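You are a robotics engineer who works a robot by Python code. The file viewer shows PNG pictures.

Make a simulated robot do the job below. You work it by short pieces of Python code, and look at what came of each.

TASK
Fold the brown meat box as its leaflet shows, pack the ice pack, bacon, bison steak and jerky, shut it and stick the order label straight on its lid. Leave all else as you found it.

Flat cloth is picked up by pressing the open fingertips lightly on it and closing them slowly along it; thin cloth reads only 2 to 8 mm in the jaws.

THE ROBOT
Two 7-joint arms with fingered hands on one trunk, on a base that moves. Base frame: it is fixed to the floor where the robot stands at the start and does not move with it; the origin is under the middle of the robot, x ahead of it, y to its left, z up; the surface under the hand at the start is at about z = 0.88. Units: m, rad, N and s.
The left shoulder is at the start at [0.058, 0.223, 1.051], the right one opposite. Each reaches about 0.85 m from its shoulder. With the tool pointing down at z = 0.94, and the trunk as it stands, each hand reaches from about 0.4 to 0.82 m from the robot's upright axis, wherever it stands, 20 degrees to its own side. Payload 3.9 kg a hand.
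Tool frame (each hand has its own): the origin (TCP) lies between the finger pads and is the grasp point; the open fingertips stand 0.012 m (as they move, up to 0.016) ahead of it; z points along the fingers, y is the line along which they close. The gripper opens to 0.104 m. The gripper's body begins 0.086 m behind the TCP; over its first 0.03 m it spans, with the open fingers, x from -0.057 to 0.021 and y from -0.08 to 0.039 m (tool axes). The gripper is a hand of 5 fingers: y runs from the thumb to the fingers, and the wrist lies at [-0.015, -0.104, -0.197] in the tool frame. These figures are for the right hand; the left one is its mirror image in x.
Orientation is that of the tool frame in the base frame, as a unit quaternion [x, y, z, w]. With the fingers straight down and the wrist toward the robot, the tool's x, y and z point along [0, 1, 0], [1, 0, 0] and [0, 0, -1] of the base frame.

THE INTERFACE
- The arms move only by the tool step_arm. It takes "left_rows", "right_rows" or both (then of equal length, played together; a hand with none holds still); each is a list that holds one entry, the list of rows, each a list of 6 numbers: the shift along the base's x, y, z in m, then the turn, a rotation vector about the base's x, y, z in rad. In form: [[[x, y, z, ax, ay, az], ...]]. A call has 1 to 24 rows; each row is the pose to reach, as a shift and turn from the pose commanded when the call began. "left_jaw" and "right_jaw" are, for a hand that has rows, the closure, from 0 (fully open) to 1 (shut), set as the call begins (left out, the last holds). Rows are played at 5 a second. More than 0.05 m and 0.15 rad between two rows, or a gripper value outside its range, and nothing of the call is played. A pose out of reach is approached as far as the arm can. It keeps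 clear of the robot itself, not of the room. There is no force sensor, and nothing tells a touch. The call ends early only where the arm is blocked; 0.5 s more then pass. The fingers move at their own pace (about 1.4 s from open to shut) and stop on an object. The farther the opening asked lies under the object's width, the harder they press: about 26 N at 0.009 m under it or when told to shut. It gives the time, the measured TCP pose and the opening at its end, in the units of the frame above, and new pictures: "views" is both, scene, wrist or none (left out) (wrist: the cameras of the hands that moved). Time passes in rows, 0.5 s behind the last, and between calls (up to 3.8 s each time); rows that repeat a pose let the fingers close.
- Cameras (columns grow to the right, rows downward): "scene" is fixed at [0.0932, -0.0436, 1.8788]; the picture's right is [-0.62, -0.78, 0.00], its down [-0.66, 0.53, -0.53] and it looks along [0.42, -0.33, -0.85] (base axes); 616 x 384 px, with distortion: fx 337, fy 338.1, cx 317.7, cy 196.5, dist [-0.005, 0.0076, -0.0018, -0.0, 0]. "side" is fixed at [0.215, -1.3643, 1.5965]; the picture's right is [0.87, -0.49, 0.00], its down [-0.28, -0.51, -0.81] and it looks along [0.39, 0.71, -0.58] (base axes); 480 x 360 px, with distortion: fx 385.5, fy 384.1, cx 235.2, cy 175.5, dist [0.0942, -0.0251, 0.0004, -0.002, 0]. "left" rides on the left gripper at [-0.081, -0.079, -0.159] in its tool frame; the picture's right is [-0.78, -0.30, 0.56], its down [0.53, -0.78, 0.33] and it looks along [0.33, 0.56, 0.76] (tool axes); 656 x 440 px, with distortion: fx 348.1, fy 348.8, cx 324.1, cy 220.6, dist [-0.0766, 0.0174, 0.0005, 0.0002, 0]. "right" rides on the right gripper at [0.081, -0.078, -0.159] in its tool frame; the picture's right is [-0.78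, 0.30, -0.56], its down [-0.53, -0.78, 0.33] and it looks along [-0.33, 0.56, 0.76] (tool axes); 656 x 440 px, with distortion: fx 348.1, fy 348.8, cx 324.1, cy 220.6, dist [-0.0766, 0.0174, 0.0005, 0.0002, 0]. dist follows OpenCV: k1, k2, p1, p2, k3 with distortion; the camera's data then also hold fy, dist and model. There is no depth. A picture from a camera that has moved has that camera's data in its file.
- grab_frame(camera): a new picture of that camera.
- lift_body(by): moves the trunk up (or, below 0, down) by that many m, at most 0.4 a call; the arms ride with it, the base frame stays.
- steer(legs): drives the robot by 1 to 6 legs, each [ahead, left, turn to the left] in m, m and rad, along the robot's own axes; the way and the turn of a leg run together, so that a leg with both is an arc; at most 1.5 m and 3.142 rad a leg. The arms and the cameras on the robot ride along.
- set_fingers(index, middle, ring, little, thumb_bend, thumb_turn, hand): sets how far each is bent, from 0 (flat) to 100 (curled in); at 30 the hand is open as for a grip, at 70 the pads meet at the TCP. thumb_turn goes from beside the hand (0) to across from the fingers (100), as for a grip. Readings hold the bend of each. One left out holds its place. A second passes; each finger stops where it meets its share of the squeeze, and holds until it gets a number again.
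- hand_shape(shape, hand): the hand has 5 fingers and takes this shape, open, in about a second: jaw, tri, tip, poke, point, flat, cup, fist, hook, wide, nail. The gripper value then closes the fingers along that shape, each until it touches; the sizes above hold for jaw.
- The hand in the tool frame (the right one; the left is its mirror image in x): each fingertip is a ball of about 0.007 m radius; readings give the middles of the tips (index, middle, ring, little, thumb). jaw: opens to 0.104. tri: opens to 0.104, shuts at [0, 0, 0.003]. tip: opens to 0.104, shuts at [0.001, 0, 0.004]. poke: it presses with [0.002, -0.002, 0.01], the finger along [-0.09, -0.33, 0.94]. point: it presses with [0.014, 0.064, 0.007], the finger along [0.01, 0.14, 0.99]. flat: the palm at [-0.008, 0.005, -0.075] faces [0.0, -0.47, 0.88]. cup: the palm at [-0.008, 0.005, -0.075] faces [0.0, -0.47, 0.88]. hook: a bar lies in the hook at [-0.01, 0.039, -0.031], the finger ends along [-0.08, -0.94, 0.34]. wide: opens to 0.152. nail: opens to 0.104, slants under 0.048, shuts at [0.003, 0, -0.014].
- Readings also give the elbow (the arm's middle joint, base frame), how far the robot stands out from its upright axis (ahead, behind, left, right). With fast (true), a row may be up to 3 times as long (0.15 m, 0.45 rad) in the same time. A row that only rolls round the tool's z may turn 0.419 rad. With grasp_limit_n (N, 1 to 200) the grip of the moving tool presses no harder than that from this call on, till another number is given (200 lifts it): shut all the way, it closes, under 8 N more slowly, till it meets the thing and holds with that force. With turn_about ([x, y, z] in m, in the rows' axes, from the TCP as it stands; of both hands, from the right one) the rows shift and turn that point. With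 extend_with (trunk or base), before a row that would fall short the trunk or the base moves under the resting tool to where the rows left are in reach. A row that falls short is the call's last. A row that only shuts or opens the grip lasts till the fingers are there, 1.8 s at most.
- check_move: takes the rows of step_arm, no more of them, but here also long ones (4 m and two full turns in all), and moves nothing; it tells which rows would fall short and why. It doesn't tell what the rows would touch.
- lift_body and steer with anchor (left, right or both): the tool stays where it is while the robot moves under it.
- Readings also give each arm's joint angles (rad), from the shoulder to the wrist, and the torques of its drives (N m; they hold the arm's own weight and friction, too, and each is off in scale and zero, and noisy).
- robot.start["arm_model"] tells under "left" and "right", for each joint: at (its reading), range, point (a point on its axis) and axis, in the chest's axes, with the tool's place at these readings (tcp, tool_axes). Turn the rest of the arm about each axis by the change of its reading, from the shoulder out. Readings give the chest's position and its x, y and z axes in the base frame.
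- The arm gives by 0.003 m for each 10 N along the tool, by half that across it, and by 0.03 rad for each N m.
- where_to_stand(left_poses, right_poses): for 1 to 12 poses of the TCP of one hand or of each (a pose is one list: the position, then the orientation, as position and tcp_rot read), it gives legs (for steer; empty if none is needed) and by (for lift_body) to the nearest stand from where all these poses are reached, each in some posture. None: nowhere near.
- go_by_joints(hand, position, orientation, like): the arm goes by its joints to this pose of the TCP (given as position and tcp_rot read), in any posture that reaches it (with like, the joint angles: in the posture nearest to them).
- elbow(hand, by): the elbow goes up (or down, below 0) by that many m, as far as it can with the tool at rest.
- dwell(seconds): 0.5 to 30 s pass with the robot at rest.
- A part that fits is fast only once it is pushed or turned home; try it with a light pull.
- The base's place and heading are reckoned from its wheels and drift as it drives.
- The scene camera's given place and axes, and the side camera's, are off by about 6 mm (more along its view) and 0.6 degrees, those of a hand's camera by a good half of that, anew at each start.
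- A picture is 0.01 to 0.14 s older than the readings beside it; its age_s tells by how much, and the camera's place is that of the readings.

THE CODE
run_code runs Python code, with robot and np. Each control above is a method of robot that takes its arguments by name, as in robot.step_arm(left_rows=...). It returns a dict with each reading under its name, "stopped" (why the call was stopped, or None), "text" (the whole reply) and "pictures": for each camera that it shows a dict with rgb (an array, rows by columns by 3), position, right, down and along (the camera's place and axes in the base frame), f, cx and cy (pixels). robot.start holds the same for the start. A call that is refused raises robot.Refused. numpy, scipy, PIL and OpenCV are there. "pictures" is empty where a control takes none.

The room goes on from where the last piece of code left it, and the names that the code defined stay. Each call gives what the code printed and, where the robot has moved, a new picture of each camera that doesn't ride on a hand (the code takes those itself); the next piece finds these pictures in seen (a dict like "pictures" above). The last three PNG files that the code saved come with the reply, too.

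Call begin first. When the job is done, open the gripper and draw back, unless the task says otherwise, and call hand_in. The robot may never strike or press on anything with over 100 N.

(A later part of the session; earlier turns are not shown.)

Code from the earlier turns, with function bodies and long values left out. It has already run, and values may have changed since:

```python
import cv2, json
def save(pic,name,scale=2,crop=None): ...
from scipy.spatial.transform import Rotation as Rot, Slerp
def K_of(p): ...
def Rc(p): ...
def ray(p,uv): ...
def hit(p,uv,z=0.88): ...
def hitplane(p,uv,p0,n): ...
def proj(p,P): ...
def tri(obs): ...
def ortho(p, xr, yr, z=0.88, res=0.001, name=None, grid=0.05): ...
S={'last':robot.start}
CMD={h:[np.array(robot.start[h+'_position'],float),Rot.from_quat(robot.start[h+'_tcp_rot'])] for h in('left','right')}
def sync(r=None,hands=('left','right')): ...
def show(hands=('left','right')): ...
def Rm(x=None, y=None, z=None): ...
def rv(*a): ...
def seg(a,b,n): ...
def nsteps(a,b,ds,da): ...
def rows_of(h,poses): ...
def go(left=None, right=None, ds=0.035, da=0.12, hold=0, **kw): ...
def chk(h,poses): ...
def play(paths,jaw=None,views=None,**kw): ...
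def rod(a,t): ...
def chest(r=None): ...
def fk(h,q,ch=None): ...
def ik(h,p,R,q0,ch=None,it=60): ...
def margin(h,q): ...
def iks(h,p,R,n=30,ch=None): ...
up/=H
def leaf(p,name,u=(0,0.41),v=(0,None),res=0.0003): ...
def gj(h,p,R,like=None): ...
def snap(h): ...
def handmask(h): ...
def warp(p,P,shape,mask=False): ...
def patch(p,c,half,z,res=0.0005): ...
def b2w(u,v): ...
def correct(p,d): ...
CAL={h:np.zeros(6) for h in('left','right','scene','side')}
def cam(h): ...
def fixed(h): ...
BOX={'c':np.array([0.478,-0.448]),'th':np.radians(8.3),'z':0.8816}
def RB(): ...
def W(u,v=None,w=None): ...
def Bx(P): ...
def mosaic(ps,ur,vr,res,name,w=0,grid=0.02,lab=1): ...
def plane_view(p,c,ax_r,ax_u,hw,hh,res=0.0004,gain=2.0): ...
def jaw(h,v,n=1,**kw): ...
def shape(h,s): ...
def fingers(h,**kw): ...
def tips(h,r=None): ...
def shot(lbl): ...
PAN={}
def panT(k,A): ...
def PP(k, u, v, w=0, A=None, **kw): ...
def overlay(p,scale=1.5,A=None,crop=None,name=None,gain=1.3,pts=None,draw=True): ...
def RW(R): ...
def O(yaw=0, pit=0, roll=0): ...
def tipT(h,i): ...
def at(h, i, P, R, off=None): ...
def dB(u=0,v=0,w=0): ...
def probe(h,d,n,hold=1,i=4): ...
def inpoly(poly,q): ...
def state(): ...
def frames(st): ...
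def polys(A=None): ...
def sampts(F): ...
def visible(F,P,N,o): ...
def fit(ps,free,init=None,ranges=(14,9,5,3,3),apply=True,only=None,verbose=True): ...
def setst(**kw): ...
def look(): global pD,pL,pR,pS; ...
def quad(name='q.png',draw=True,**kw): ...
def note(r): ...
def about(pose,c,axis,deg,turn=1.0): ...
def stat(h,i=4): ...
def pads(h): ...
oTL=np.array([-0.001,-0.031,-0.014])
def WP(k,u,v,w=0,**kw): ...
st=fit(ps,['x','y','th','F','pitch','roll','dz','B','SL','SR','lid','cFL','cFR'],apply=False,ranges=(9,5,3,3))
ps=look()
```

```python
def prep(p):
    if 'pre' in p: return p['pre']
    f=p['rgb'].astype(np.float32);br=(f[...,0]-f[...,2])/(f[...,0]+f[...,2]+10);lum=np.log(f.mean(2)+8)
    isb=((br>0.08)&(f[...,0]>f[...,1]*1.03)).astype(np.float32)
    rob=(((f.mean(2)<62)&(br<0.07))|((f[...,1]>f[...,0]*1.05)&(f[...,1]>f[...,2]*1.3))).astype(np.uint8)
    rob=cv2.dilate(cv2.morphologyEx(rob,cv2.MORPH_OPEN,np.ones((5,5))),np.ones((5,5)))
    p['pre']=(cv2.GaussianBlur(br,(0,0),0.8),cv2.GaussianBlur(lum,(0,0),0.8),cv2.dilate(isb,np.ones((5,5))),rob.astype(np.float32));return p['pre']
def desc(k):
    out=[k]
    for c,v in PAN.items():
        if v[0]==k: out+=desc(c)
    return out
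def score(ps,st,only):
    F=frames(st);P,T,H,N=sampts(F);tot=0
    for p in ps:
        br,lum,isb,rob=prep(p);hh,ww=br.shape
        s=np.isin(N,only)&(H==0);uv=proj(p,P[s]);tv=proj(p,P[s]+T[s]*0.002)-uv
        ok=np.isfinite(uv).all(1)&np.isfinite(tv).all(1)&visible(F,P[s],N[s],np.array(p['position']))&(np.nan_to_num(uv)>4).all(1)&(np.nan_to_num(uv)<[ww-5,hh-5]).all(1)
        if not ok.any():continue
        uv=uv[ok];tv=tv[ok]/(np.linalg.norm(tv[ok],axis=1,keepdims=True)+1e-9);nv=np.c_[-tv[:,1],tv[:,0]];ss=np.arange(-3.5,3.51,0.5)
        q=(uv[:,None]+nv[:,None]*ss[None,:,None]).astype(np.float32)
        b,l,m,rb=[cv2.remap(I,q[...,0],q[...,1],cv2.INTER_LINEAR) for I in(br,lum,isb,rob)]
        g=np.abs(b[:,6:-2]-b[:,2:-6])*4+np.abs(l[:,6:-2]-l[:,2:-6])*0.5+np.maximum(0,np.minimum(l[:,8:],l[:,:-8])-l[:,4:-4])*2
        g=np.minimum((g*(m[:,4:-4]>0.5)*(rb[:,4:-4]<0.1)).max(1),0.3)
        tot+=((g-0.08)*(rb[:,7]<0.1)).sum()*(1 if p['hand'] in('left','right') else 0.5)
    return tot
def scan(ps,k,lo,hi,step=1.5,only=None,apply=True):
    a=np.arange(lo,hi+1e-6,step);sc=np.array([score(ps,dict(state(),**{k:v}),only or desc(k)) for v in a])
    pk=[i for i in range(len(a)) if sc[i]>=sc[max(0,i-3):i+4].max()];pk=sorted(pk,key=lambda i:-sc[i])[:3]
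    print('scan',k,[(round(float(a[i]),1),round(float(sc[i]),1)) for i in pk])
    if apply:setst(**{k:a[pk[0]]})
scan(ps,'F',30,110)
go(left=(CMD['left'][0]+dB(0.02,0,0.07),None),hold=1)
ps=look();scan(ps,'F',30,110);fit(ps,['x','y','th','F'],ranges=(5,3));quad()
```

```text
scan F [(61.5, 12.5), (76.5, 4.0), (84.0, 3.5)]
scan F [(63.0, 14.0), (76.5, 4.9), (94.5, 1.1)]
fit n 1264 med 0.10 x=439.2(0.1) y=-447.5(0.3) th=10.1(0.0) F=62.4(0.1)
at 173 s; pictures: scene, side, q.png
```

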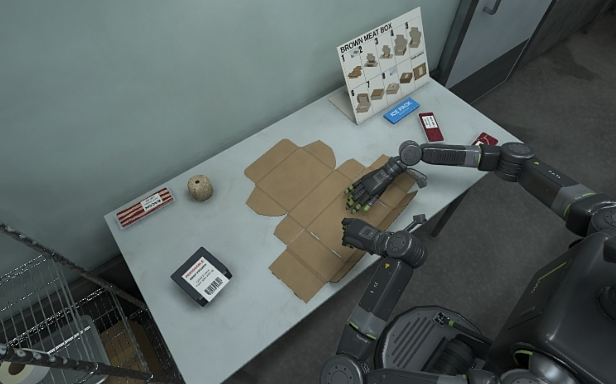

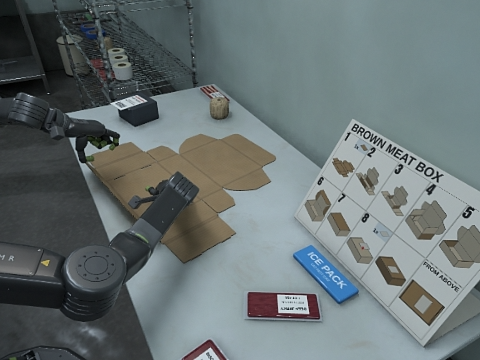

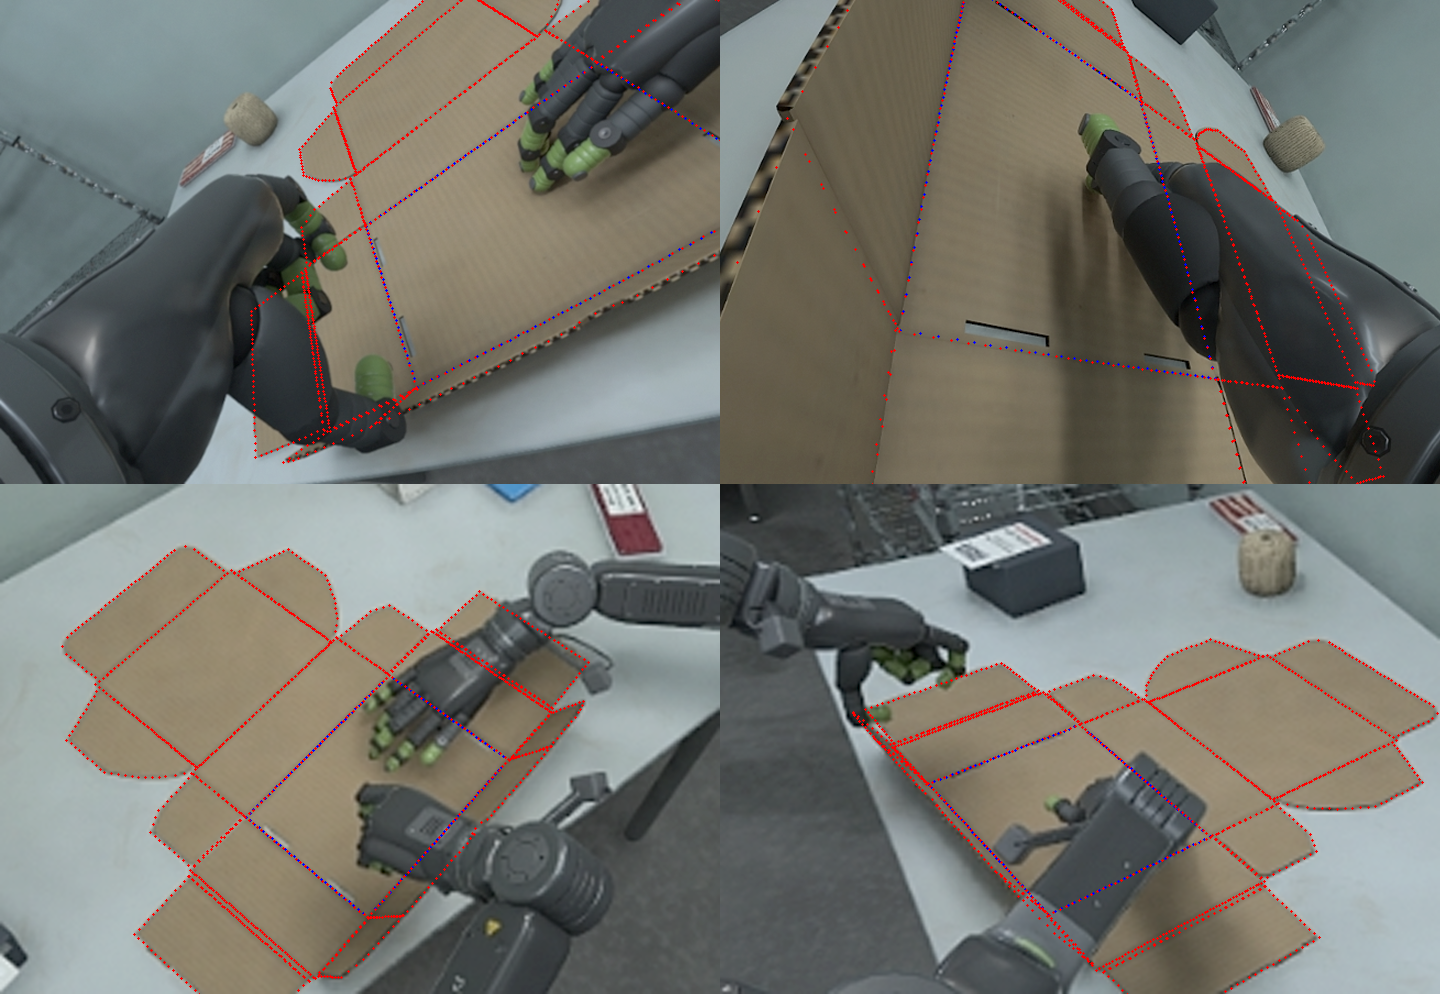

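```python
def lift(h,dz): return go(**{h:(CMD[h][0]+[0,0,dz],None)})
lift('right',0.035)
R=O(88,8)
print(chk('right',at('right',1,W(0.065,-0.02,0.0),R)))
go(right=at('right',1,W(0.065,-0.02,0.02),R)); go(right=at('right',1,W(0.065,-0.02,-0.010),R),ds=0.01,hold=1); stat('right',1); print(Bx(tips('right'))*1000)
vv=75
go(left=[at('left',4,WP('F',-157,vv,-25,F=62)+[0,0,0.05],O(0,10),oTL),at('left',4,WP('F',-157,vv,-20,F=62),O(0,10),oTL)],ds=0.02)
for a in(70,85,100,112,122,130,138):
    go(left=at('left',4,WP('F',-157,vv,-9.5,F=a),O(0,10-(a-70)*0.15),oTL),ds=0.008,hold=1); stat('left')
stat('right',1)
ps=look();scan(ps,'F',110,150);fit(ps,['x','y','th','F'],ranges=(9,5,3));quad()
```

```text
every row is in reach
right fingertips at the last pose, as now bent (base frame): [[0.489, -0.463, 0.885], [0.506, -0.457, 0.881], [0.526, -0.461, 0.884], [0.549, -0.46, 0.911], [0.458, -0.488, 0.927]]
r err [ 0.8  1.2 10.9] tip [ 65.9 -17.3   6.2] tq [7.24, -0.7, -2.26, 1.38, -2.22, -0.15, -0.03]
[[ 45.8593 -22.1399   8.1205]
 [ 65.9085 -17.3292   6.2293]
 [ 82.6147 -28.9678   5.808 ]
 [107.1211 -33.0331  33.6558]
 [ 11.846  -45.6521  47.7341]]
l err [-1.   0.7  0.1] tip [-119.9   74.8   63.5] tq [9.95, 1.49, 4.6, 1.55, -0.92, 0.39, -0.1]
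l err [-1.4 -1.4  0.9] tip [-102.8   72.8   70.5] tq [11.01, 0.83, 5.43, 1.79, -1.02, 0.67, -0.01]
l err [-0.5 -0.8  1. ] tip [-83.9  74.4  73.4] tq [12.11, 0.95, 5.76, 1.18, -1.14, 0.99, 0.02]
l err [ 0.1  0.8 -0.3] tip [-68.5  75.9  70.2] tq [11.68, 0.7, 5.52, 0.97, -1.12, 0.93, 0.01]
l err [-0.5  1.4  0.5] tip [-57.4  76.7  66.8] tq [12.48, 1.46, 5.33, 0.16, -1.27, 0.87, -0.05]
l err [-1.4  0.6  0.5] tip [-50.7  76.   59.7] tq [12.39, 0.71, 5.63, 0.83, -1.19, 0.98, -0.04]
l err [-3.5  0.8  2.5] tip [-44.9  76.2  55.7] tq [12.03, 0.94, 4.91, 0.14, -1.26, 1.26, -0.02]
r err [ 0.1  0.2 11.5] tip [ 65.5 -18.9   7.1] tq [8.74, -0.64, -2.59, 0.72, -2.3, -0.31, -0.07]
scan F [(134.0, 14.8), (111.5, 5.8)]
fit n 1006 med 0.05 x=437.9(0.1) y=-451.1(0.3) th=10.1(0.0) F=135.7(0.2)
at 187 s; pictures: scene, side, q.png
```

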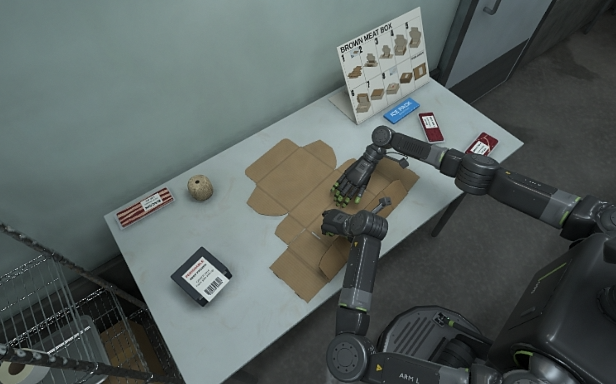

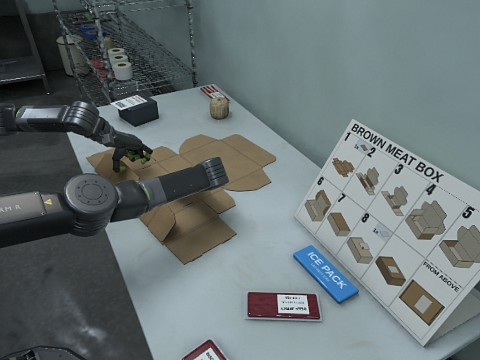

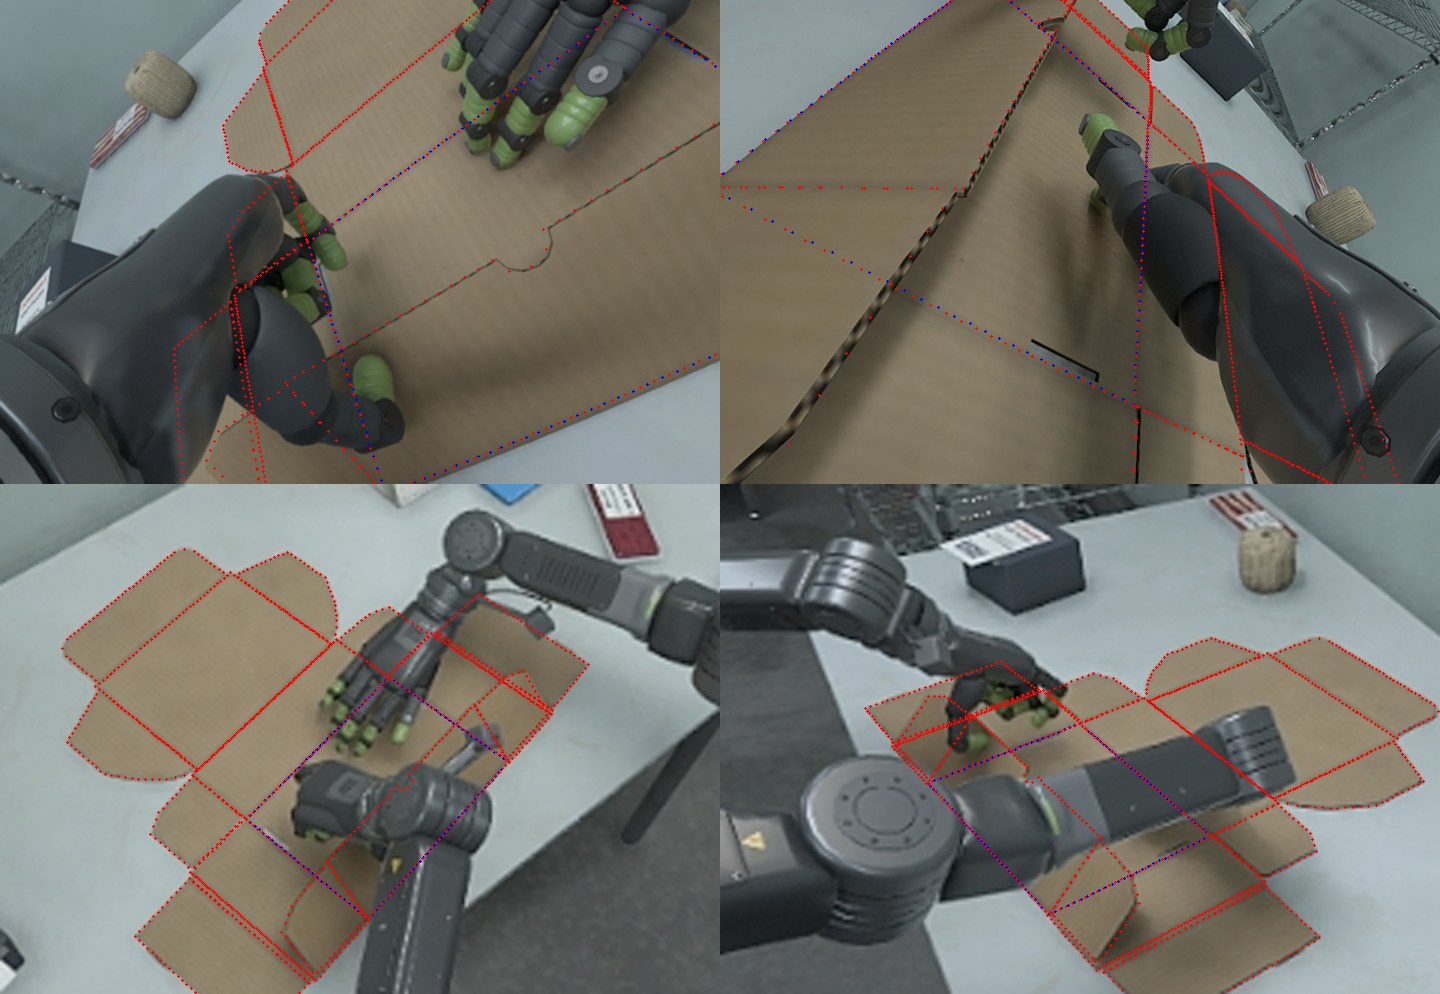

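```python
go(left=[at('left',4,WP('F',-157,vv,-9.5,F=a),O(0,10-(a-70)*0.15),oTL) for a in(130,120,110,100,90,80,72)],ds=0.012,hold=1)
ps=look();scan(ps,'F',60,120);fit(ps,['x','y','th','F'],ranges=(5,3))
note(robot.dwell(seconds=10))
ps=look();fit(ps,['x','y','th','F'],ranges=(5,3));quad()
```

```text
scan F [(87.0, 12.5), (75.0, 9.2), (64.5, 6.0)]
fit n 1110 med 0.03 x=438.0(0.1) y=-451.1(0.3) th=10.2(0.0) F=87.4(0.2)
fit n 1092 med 0.07 x=437.1(0.1) y=-449.4(0.2) th=10.1(0.0) F=87.5(0.2)
at 201 s; pictures: scene, side, q.png
```

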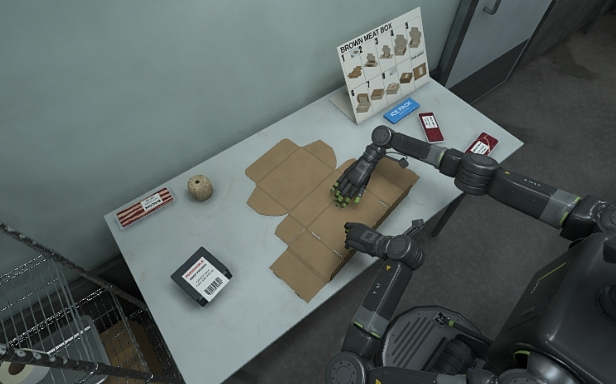

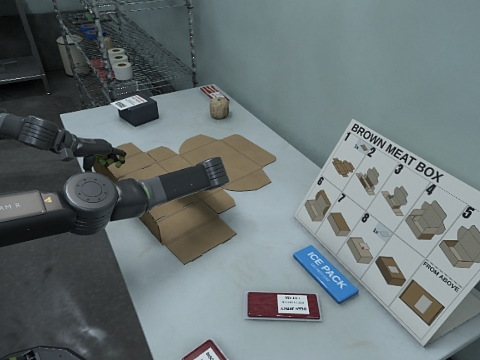

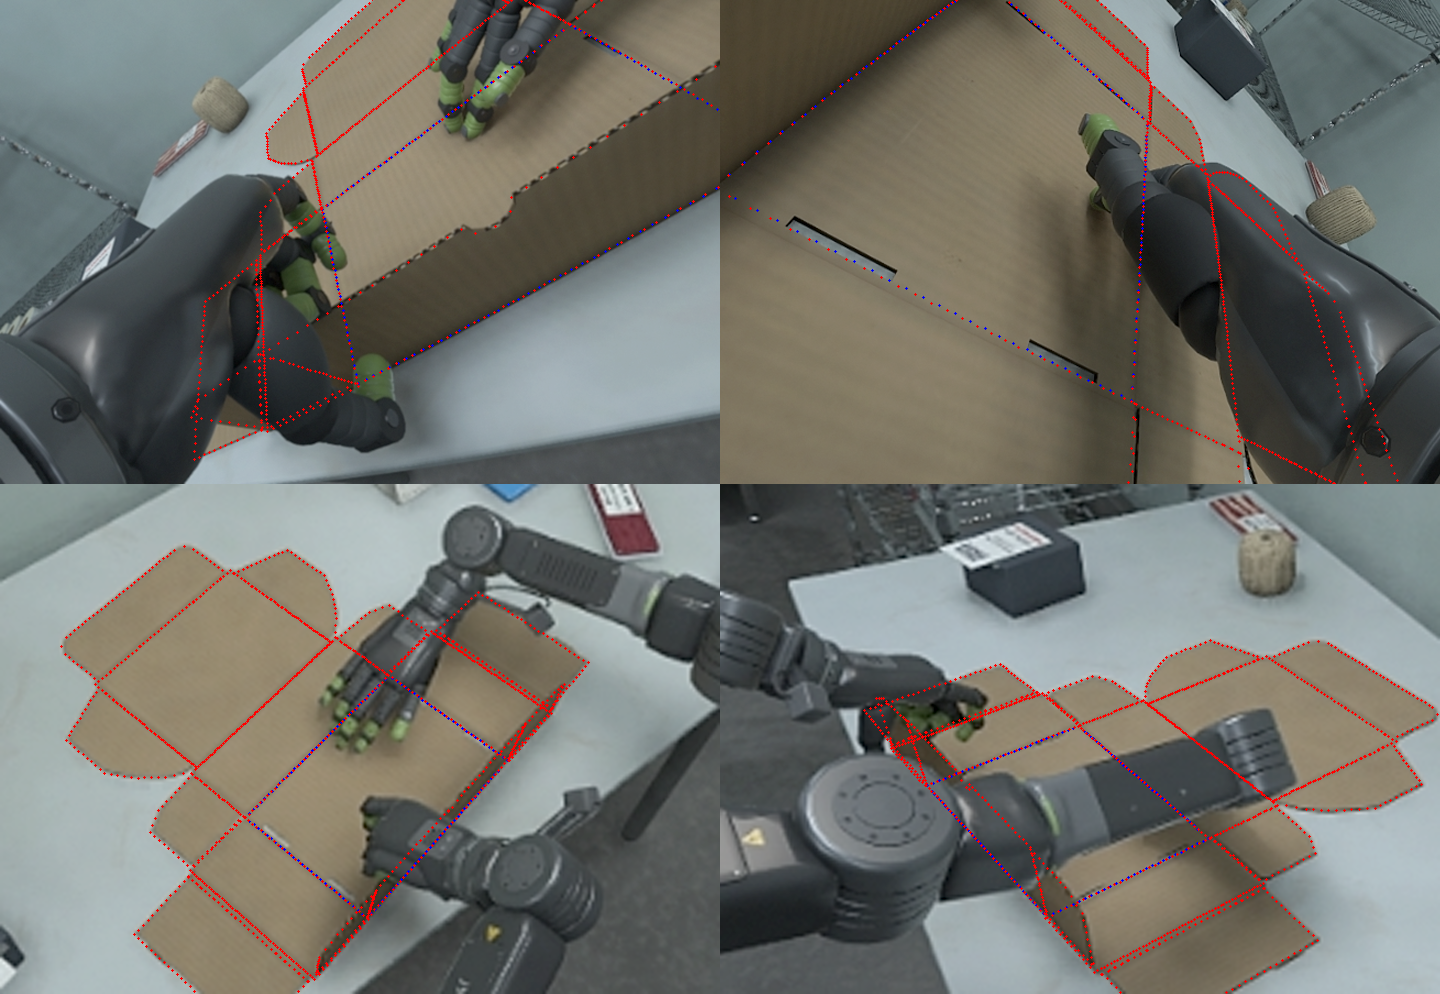

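```python
go(left=(CMD['left'][0]+dB(0.0,0,0.08),None),right=(CMD['right'][0]+dB(0,-0.03,0.12),None))
r=fingers('right',index=5,middle=95,ring=95,little=95,thumb_bend=100,thumb_turn=40); print(r['right_fingertips'],r['right_bend'])
def chest_for(x,y,hd,z=None):
    r=S['last'];x0,y0,h0=r['robot x, y, heading'];c,Cx=chest()
    Rz=rod(np.array([0,0,1.]),hd-h0);c2=Rz@(c-[x0,y0,0])+[x,y,0]
    return c2,Rz@Cx
SEEDS=[[1.3,0.7,-1.3,1.6,1.3,-1.2,0.3],[2.0,0.8,-1.6,1.6,1.6,-1.3,0.3],[1.0,0.5,-0.9,1.2,1.5,-1.0,-0.8],[1.6,1.2,-1.6,2.0,1.0,-1.5,1.0]]
def best(h,pose,ch=None):
    b=(-1,None)
    for s in SEEDS:
        q,e=ik(h,pose[0],pose[1],s,ch,it=30)
        if e<1e-3:
            el=fk(h,q,ch)[2][3]; m=min(margin(h,q),(el[2]-0.96)*5)
            if m>b[0]: b=(m,q)
    return b
oI=tipT('right',0); oM=np.array([0.011,0.078,0.0])
KL=[(W(-0.0865,0.035,0.06),O(0,0)),(W(-0.06,0.035,0.19),O(0,-15)),at('left',1,W(-0.02,0.05,0),O(-75,8),oM),at('left',1,W(-0.1,-0.07,0.01),O(-40,0),oM)]
KR=[at('right',0,WP('B',152,-90,-9,B=b),O(100,5)) for b in(15,70,137)]
for du in(-0.52,-0.47,-0.42):
  for dv in(-0.2,-0.1,0):
    for dh in(0,20,35):
        x,y=W(du,dv,0)[:2];ch=chest_for(x,y,BOX['th']+np.radians(dh))
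        print(du,dv,dh,'x=%.2f'%x,[round(best('left',k,ch)[0],2) for k in KL],[round(best('right',k,ch)[0],2) for k in KR])
```

```text
[[0.0094, 0.0849, -0.0115], [-0.011, 0.0215, 0.0041], [-0.0281, 0.0147, -0.0002], [-0.0562, 0.0239, -0.0107], [0.0339, 0.0381, -0.0408]] [11.0, 59.0, 64.0, 53.0, 100.0, 34.0]
-0.52 -0.2 0 x=-0.04 [np.float64(0.3), np.float64(0.6), np.float64(0.71), np.float64(0.18)] [-1, -1, np.float64(0.27)]
-0.52 -0.2 20 x=-0.04 [np.float64(0.6), np.float64(0.7), np.float64(0.68), np.float64(0.46)] [-1, np.float64(0.42), np.float64(0.76)]
-0.52 -0.2 35 x=-0.04 [np.float64(0.72), np.float64(0.49), -1, np.float64(0.68)] [np.float64(0.57), np.float64(0.76), np.float64(0.79)]
-0.52 -0.1 0 x=-0.06 [np.float64(0.33), np.float64(0.59), np.float64(0.74), np.float64(0.21)] [-1, -1, np.float64(0.54)]
-0.52 -0.1 20 x=-0.06 [np.float64(0.61), np.float64(0.64), np.float64(0.74), np.float64(0.48)] [-1, np.float64(0.58), np.float64(0.73)]
-0.52 -0.1 35 x=-0.06 [np.float64(0.5), np.float64(0.31), np.float64(0.42), np.float64(0.57)] [np.float64(0.64), np.float64(0.7), np.float64(0.74)]
-0.52 0 0 x=-0.07 [np.float64(0.46), np.float64(0.58), np.float64(0.86), np.float64(0.36)] [-1, -1, np.float64(0.5)]
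-0.52 0 20 x=-0.07 [np.float64(0.5), np.float64(0.39), np.float64(0.73), np.float64(0.54)] [-1, np.float64(0.5), np.float64(0.64)]
-0.52 0 35 x=-0.07 [np.float64(0.24), np.float64(0.08), np.float64(0.34), np.float64(0.31)] [np.float64(0.49), np.float64(0.6), np.float64(0.64)]
-0.47 -0.2 0 x=0.01 [np.float64(0.12), np.float64(0.44), np.float64(0.74), np.float64(0.02)] [-1, -1, np.float64(0.61)]
-0.47 -0.2 20 x=0.01 [np.float64(0.4), np.float64(0.68), np.float64(0.69), np.float64(0.28)] [np.float64(0.52), np.float64(0.74), np.float64(0.81)]
-0.47 -0.2 35 x=0.01 [np.float64(0.62), np.float64(0.63), np.float64(0.65), np.float64(0.49)] [np.float64(0.68), np.float64(0.79), np.float64(0.84)]
-0.47 -0.1 0 x=-0.01 [np.float64(0.15), np.float64(0.47), np.float64(0.73), np.float64(0.06)] [-1, -1, np.float64(0.75)]
-0.47 -0.1 20 x=-0.01 [np.float64(0.42), np.float64(0.67), np.float64(0.77), np.float64(0.3)] [np.float64(0.64), np.float64(0.68), np.float64(0.74)]
-0.47 -0.1 35 x=-0.01 [np.float64(0.58), np.float64(0.43), np.float64(0.63), np.float64(0.48)] [np.float64(0.75), np.float64(0.75), np.float64(0.81)]
-0.47 0 0 x=-0.03 [np.float64(0.31), np.float64(0.55), np.float64(0.65), np.float64(0.22)] [-1, -1, np.float64(0.68)]
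-0.47 0 20 x=-0.03 [np.float64(0.5), np.float64(0.46), np.float64(0.79), np.float64(0.43)] [np.float64(0.56), np.float64(0.58), np.float64(0.76)]
-0.47 0 35 x=-0.03 [np.float64(0.3), np.float64(0.19), np.float64(0.51), np.float64(0.37)] [np.float64(0.61), np.float64(0.68), np.float64(0.54)]
-0.42 -0.2 0 x=0.06 [-1, np.float64(0.27), np.float64(0.72), -1] [-1, np.float64(0.53), np.float64(0.75)]
-0.42 -0.2 20 x=0.06 [np.float64(0.22), np.float64(0.55), np.float64(0.69), np.float64(0.12)] [np.float64(0.74), np.float64(0.79), np.float64(0.87)]
-0.42 -0.2 35 x=0.06 [np.float64(0.43), np.float64(0.73), np.float64(0.72), np.float64(0.31)] [np.float64(0.71), np.float64(0.83), np.float64(0.63)]
-0.42 -0.1 0 x=0.04 [-1, np.float64(0.3), np.float64(0.55), -1] [np.float64(0.18), np.float64(0.72), np.float64(0.79)]
-0.42 -0.1 20 x=0.04 [np.float64(0.24), np.float64(0.57), np.float64(0.82), np.float64(0.14)] [np.float64(0.65), np.float64(0.75), np.float64(0.78)]
-0.42 -0.1 35 x=0.04 [np.float64(0.43), np.float64(0.53), np.float64(0.73), np.float64(0.3)] [np.float64(0.72), np.float64(0.82), np.float64(0.6)]
-0.42 0 0 x=0.02 [np.float64(0.16), np.float64(0.44), np.float64(0.47), np.float64(0.1)] [-1, np.float64(0.61), np.float64(0.7)]
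-0.42 0 20 x=0.02 [np.float64(0.38), np.float64(0.51), np.float64(0.77), np.float64(0.28)] [np.float64(0.67), np.float64(0.69), np.float64(0.76)]
-0.42 0 35 x=0.02 [np.float64(0.35), np.float64(0.27), np.float64(0.65), np.float64(0.4)] [np.float64(0.69), np.float64(0.52), np.float64(0.62)]
at 204 s; pictures: scene, side
```

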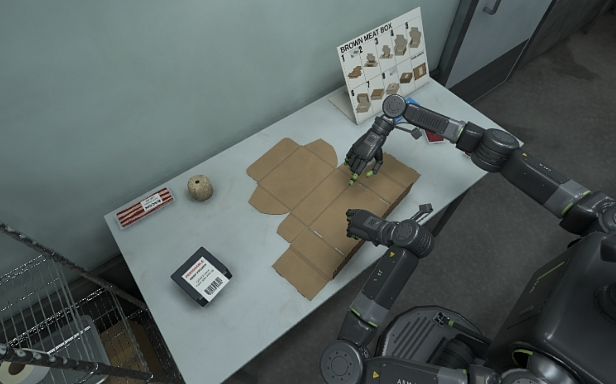

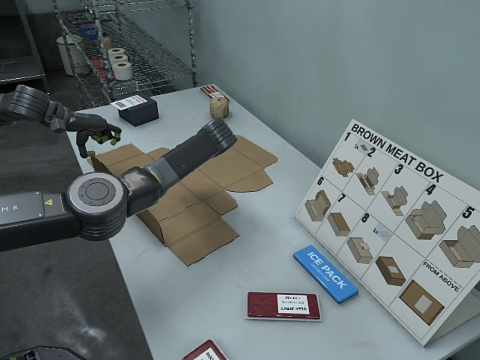

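```python
def stand(du,dv,dh):
    x,y,hd=S['last']['robot x, y, heading'];tx,ty=W(du,dv,0)[:2];dth=BOX['th']+np.radians(dh)-hd
    d=rv(0,0,-hd).apply([tx-x,ty-y,0])
    r=note(robot.steer(legs=[[float(d[0]),float(d[1]),0],[0,0,float(dth)]])); sync(); show()
def refit(extra=(),big=False,**init):
    global ps
    ps=look()
    if big: fit(ps[2:],['x','y','th'],init=init,ranges=(40,30,20,14,9,5),verbose=False); init={}
    fit(ps,['x','y','th']+list(extra),init=init,ranges=(9,5,3,3))
refit(['F'],big=True)
x,y,hd=S['last']['robot x, y, heading']
go(left=(CMD['left'][0]+[0,0,0.06],None),right=(CMD['right'][0]+[-0.05,-0.2,0.06],O(40,5)))
stand(-0.48,-0.15,30)
go(left=(W(-0.1,0.1,0.2),O(0,0)),right=(W(0.02,-0.28,0.15),O(80,0)),hold=1)
refit(['F'],big=True);quad(); print(S['last']['right_fingertips'],S['last']['right_bend'])
```

```text
fit n 1321 med 0.17 x=439.6(0.1) y=-461.3(0.2) th=10.7(0.0) F=87.9(0.2)
left pos [ 0.3028 -0.3237  1.0776] err [0. 0. 0.] rerr [0. 0. 0.] open 0.0467 q [ 1.304  0.485 -1.025  2.08   0.668 -1.862  1.192] elb [-0.0135, -0.226, 1.1195]
right pos [ 0.6005 -0.5777  1.0411] err [0. 0. 0.] rerr [0. 0. 0.] open 0.0436 q [ 1.445  1.112 -1.246  1.569  1.721 -1.058 -0.321] elb [0.4599, -0.9655, 1.1743]
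t 209.9 base [-0.0097, -0.6957, 0.714] chest [-0.0212, -0.7114, 1.1946]
fit n 1436 med 0.32 x=436.7(0.1) y=-459.5(0.2) th=10.9(0.0) F=87.5(0.2)
[[0.0092, 0.0916, -0.0194], [-0.0092, -0.0125, -0.0488], [-0.0239, -0.0155, -0.0541], [-0.041, -0.0151, -0.0591], [0.0227, 0.0367, -0.0354]] [5.0, 95.0, 95.0, 95.0, 100.0, 82.0]
at 213 s; pictures: scene, side, q.png
```

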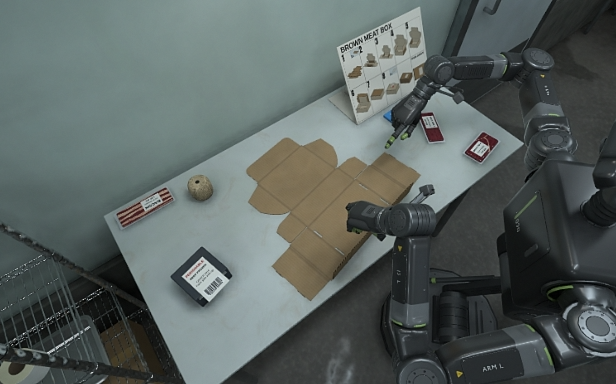

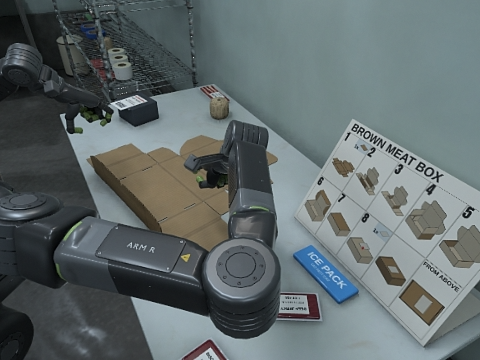

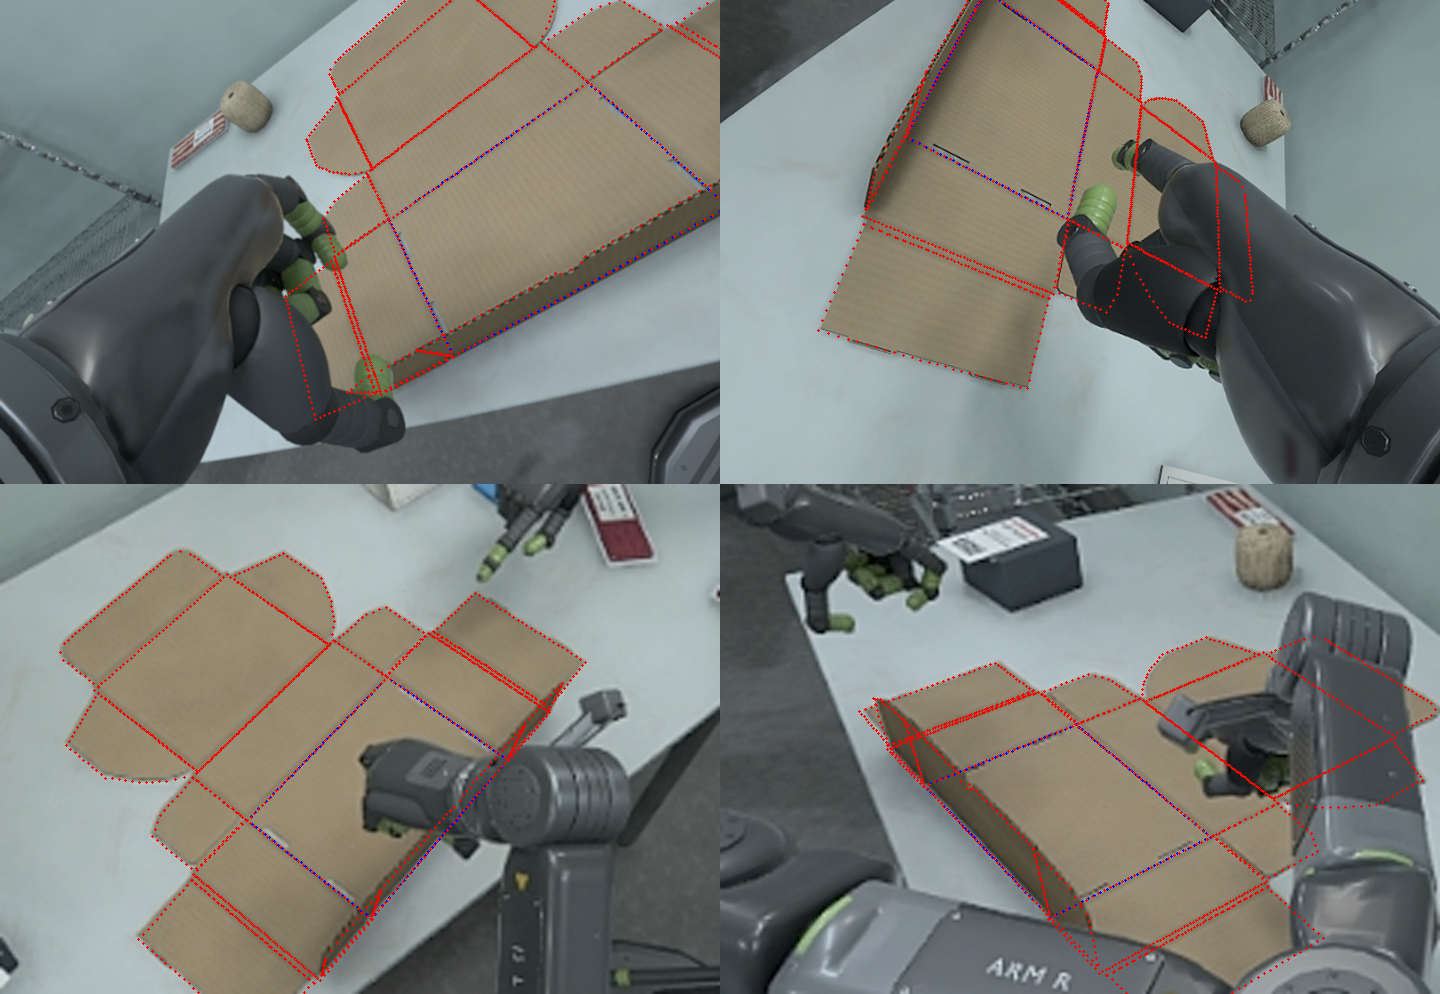

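```python
DR={'R':np.eye(3),'t':np.zeros(3)}
def cam(h):
    p=robot.grab_frame(camera=h)['pictures'][h]; p['hand']=h; q=correct(p,CAL[h])
    if h in('scene','side'):
        q['position']=DR['R']@q['position']+DR['t']
        for k in('right','down','along'): q[k]=DR['R']@q[k]
    return q
def register():
    global ps
    ps=look();a=fit(ps[:2],['x','y','th'],ranges=(14,9,5,3,3),apply=False);b=fit(ps[2:],['x','y','th'],ranges=(14,9,5,3,3),apply=False)
    Rz=rod(np.array([0,0,1.]),np.radians(a['th']-b['th']));t=np.array([a['x'],a['y'],0])/1000-Rz@np.array([b['x'],b['y'],0])/1000
    DR['R']=Rz@DR['R'];DR['t']=Rz@DR['t']+t;setst(x=a['x'],y=a['y'],th=a['th']);ps=look()
register()
shape('left','jaw'); jaw('left',0.55)
go(left=[(W(-0.087,0.035,0.13),O(0,0)),(W(-0.087,0.035,0.058),O(0,0))],ds=0.02,hold=1)
jaw('left',1.0,n=3); print(S['last']['left_opening']); print(Bx(tips('left'))*1000)
refit(['F']);quad()
```

```text
fit n 572 med 0.56 x=436.3(0.1) y=-459.5(0.2) th=11.1(0.0)
fit n 877 med 0.02 x=439.2(0.3) y=-459.4(0.5) th=10.7(0.1)
0.0
[[-83.8115  29.8386  53.335 ]
 [-82.6055  46.9441  54.3381]
 [-82.6982  64.163   57.6413]
 [-85.0869  79.0306  69.4591]
 [-94.6091  34.851   54.9127]]
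fit n 1302 med 0.22 x=432.9(0.1) y=-455.1(0.2) th=13.6(0.0) F=89.0(0.2)
at 220 s; pictures: scene, side, q.png
```

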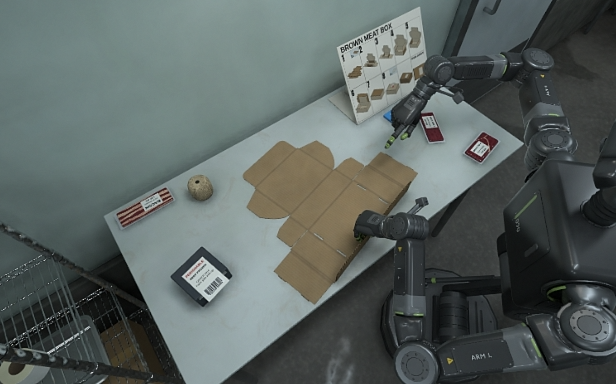

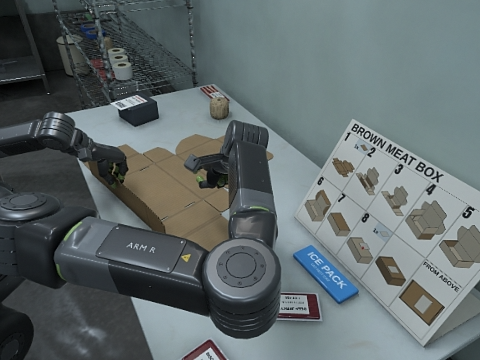

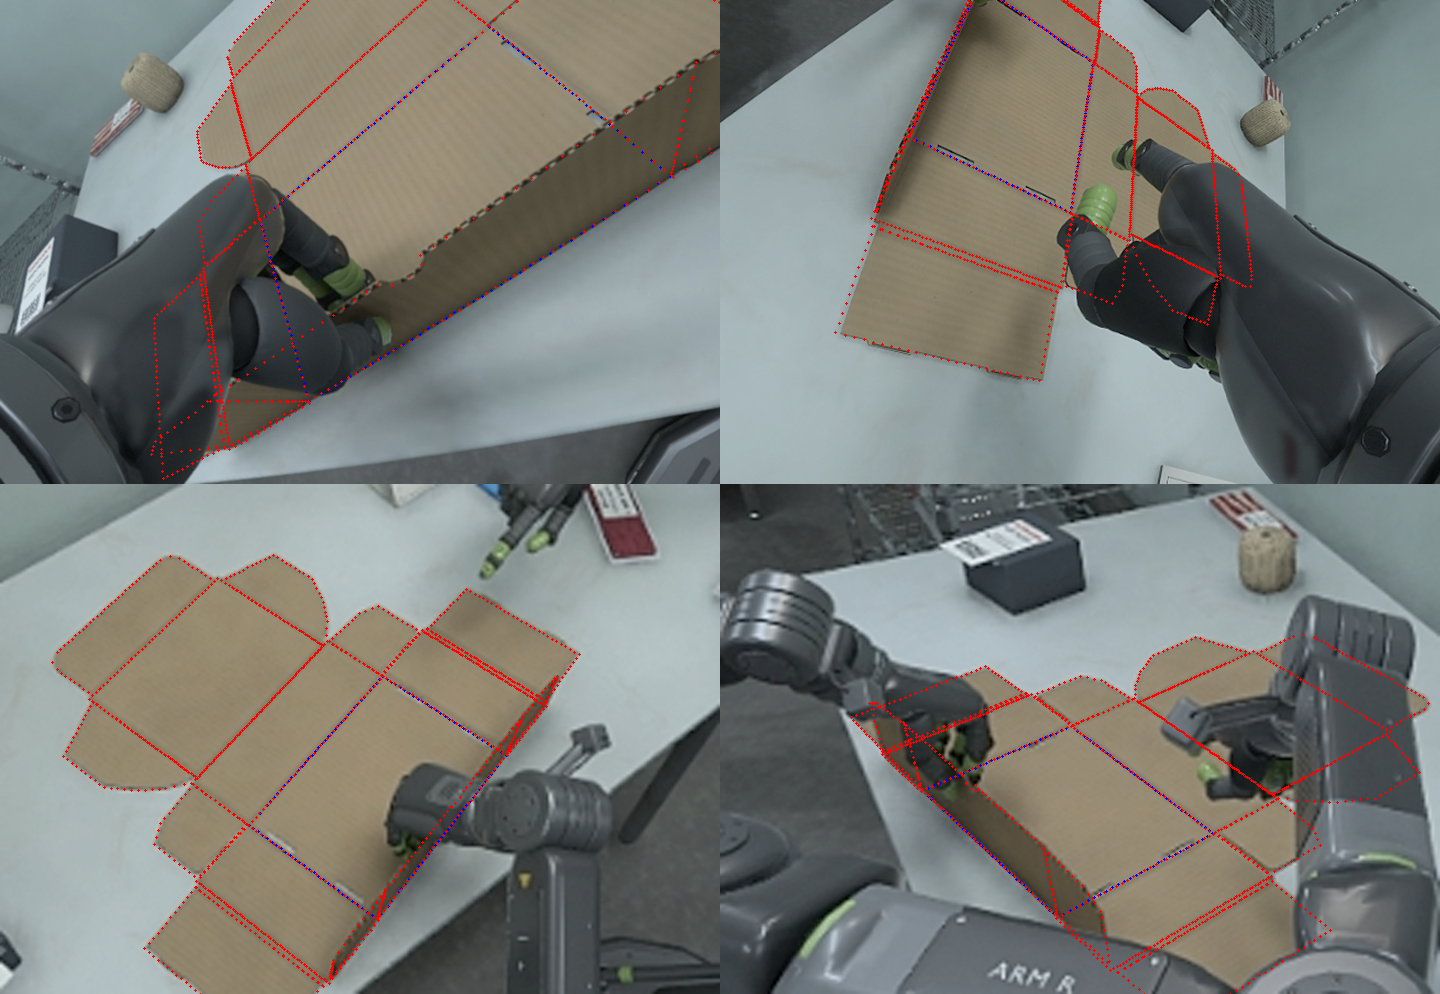

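```python
p0,R0=CMD['left']; R0=rv(0,0,np.radians(-2.5))*R0; setst(th=11.1); PINCH0=(p0.copy(),R0)
path=[]
for k in(0.25,0.5,0.75,1.0):
    path.append((p0+dB(0.04*k*k+0.015*k,0,0.125*k),Rot.from_rotvec(dB(0,1,0)*np.radians(20*k))*R0))
go(left=path,ds=0.012,hold=2); stat('left')
ps=look()
c=W(0.035,0,0)
st=fit(ps,['x','y','th','F','pitch','roll','dz','B','lid','T','SL','SR'],init={'x':c[0]*1000,'y':c[1]*1000,'pitch':22,'dz':95,'B':7,'lid':7,'T':4},ranges=(40,30,20,14,9,5,3),apply=False);quad(A=st)
```

```text
l err [1.3 1.9 0.3] tip [-36.4  31.8 184.4] tq [12.6, 0.03, 5.06, 0.29, -0.39, 0.61, 0.0]
fit n 1069 med 0.04 x=462.5(0.1) y=-446.9(0.2) th=13.8(0.0) F=93.6(0.3) pitch=17.6(0.2) roll=1.9(0.1) dz=102.5(0.4) B=3.2(0.4) lid=2.7(0.4) T=-0.1(0.5) SL=1.3(0.5) SR=0.3(0.2)
at 224 s; pictures: scene, side, q.png
```

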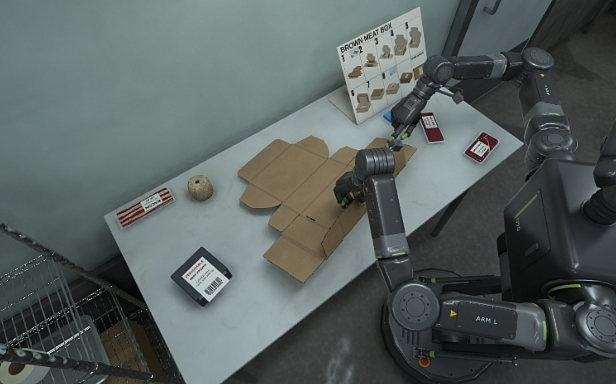

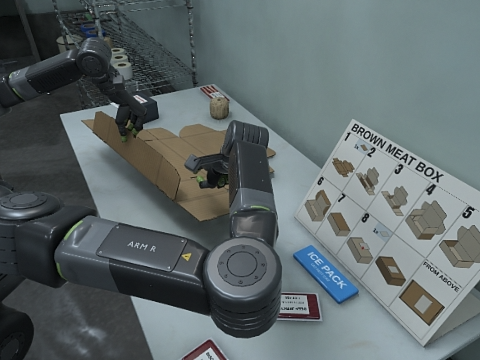

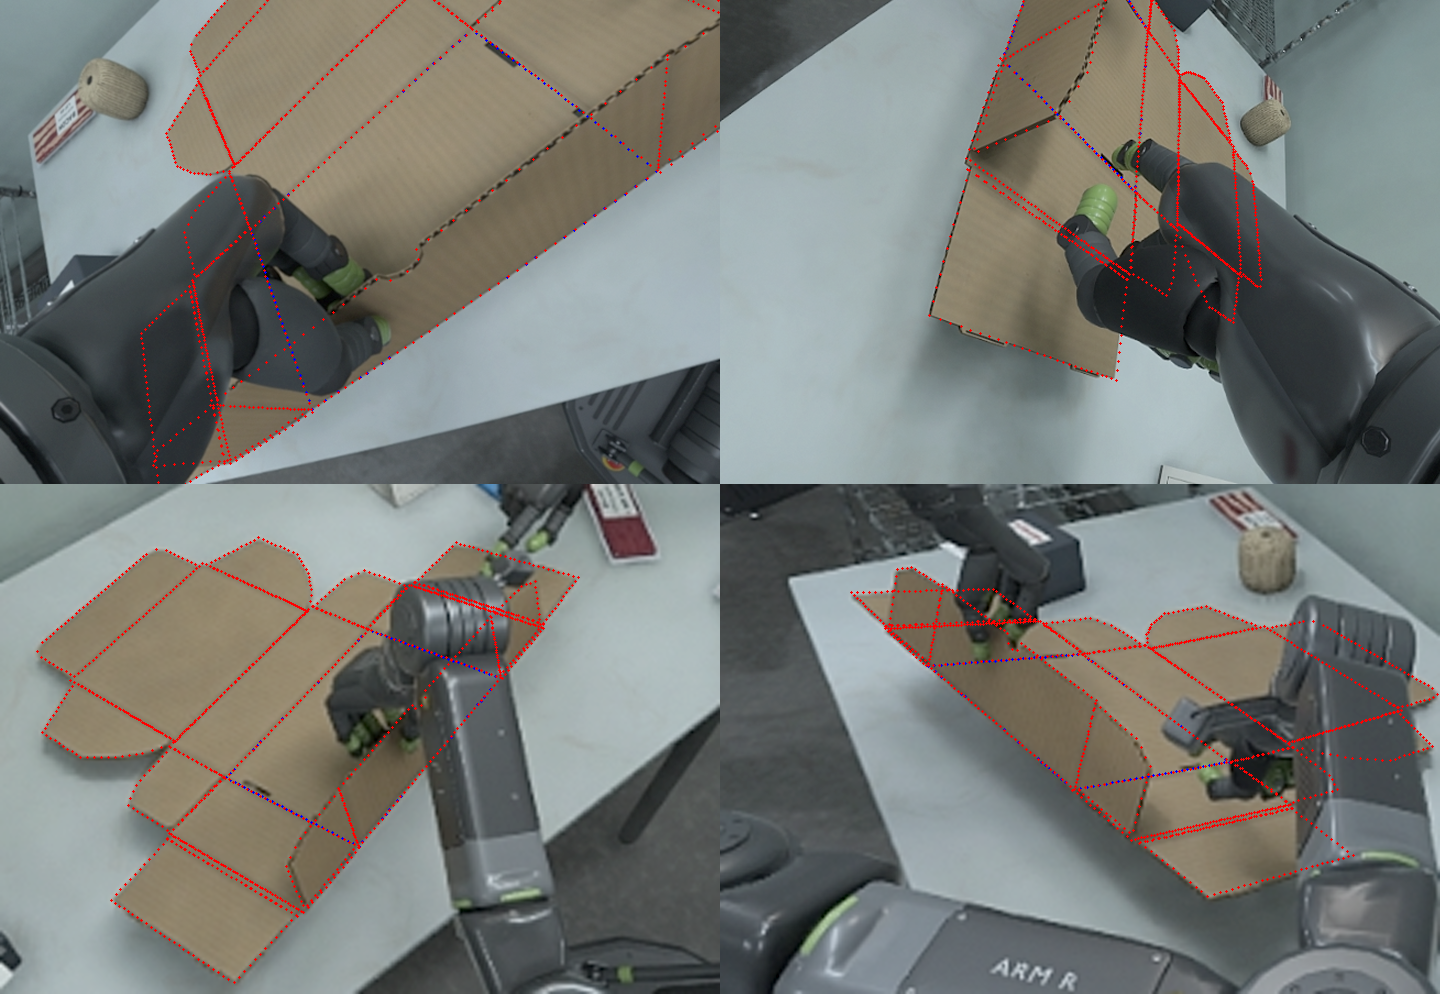

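```python
setst(**st)
def leafpts():
    a,b=np.meshgrid(np.linspace(0,0.43,22),np.linspace(0,0.305,16))
    P=np.array([0.7415,-0.745,0.88])+a.reshape(-1,1)*np.array([0,-1,0])+b.reshape(-1,1)*up
    return P@DR['R'].T+DR['t']
def segd(P,a,b):
    t=np.clip((P-a)@(b-a)/((b-a)@(b-a)+1e-12),0,1);return np.linalg.norm(P-(a+t[:,None]*(b-a)),axis=1).min()
def caps(h,pose,q=None):
    q,e=ik(h,pose[0],pose[1],S['last'][h+'_joint angles'] if q is None else q);pts=fk(h,q)[2];p,R=pose;s=1 if h=='right' else -1
    T=lambda x,y,z:p+R.apply([s*x,y,z])
    return q,e,[('upper',pts[1],pts[3],0.065),('fore',pts[3],pts[5],0.06),('wrist',pts[5],T(-0.015,-0.05,-0.125),0.045),('palmI',T(0.0,-0.04,-0.11),T(0.003,0.025,-0.075),0.022),('palmL',T(-0.035,-0.04,-0.11),T(-0.04,0.02,-0.075),0.022),('cam',T(0.081,-0.085,-0.17),T(0.081,-0.08,-0.16),0.028)]
def clear(h,poses,P=None):
    P=leafpts() if P is None else P;q=None
    for pose in poses:
        q,e,cs=caps(h,pose,q);d={n:segd(P,a,b)-r for n,a,b,r in cs};k=min(d,key=d.get)
        print('ikerr %.4f marg %.2f'%(e,margin(h,q)),'clear',k,'%.3f'%d[k],'low %.3f'%min(min(a[2],b[2])-r-0.88 for n,a,b,r in cs))
go(right=(CMD['right'][0]+dB(0.0,-0.08,0.05),None))
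go(left=(CMD['left'][0]+dB(-0.025,0,0.0),None),ds=0.008)
r=fingers('right',index=5,middle=4,ring=8,little=12,thumb_bend=100,thumb_turn=100); note(robot.dwell(seconds=1.5)); print(S['last']['right_fingertips'],S['last']['right_bend'])
ps=look();c=W(-0.025,0,0)
st=fit(ps,['x','y','th','F','pitch','roll','dz','B','lid','T'],init={'x':c[0]*1000,'y':c[1]*1000},ranges=(20,14,9,5,3));quad()
print(Bx(WP('lid',195,-85)),Bx(WP('DR',243,-191)),Bx(WP('DR',307,-191)),Bx(WP('cBR',152,-208)))
oI=tipT('right',0)
clear('right',[at('right',0,W(0.195,v,w),O(75,5)) for v,w in((-0.24,0.12),(-0.24,0.028),(-0.15,0.028),(-0.085,0.028))])
```

```text
[[0.0092, 0.0916, -0.0194], [-0.0115, 0.0706, -0.0037], [-0.0289, 0.0606, -0.008], [-0.0576, 0.0372, -0.0209], [0.0253, 0.0349, -0.0363]] [5.0, 24.0, 31.0, 48.0, 100.0, 32.0]
fit n 1194 med 0.06 x=437.9(0.1) y=-452.7(0.3) th=14.8(0.0) F=94.2(0.3) pitch=17.3(0.2) roll=2.3(0.1) dz=102.3(0.4) B=2.5(0.4) lid=2.6(0.4) T=0.5(0.6)
[ 0.1872 -0.084   0.0466] [ 0.2335 -0.1898  0.0324] [ 0.2961 -0.1897  0.0188] [ 0.1447 -0.2071  0.0518]
ikerr 0.0000 marg 0.75 clear palmL 0.066 low 0.149
ikerr 0.0000 marg 0.65 clear palmL 0.025 low 0.057
ikerr 0.0000 marg 0.76 clear wrist 0.067 low 0.057
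ikerr 0.0001 marg 0.84 clear fore 0.096 low 0.057
at 229 s; pictures: scene, side, q.png
```

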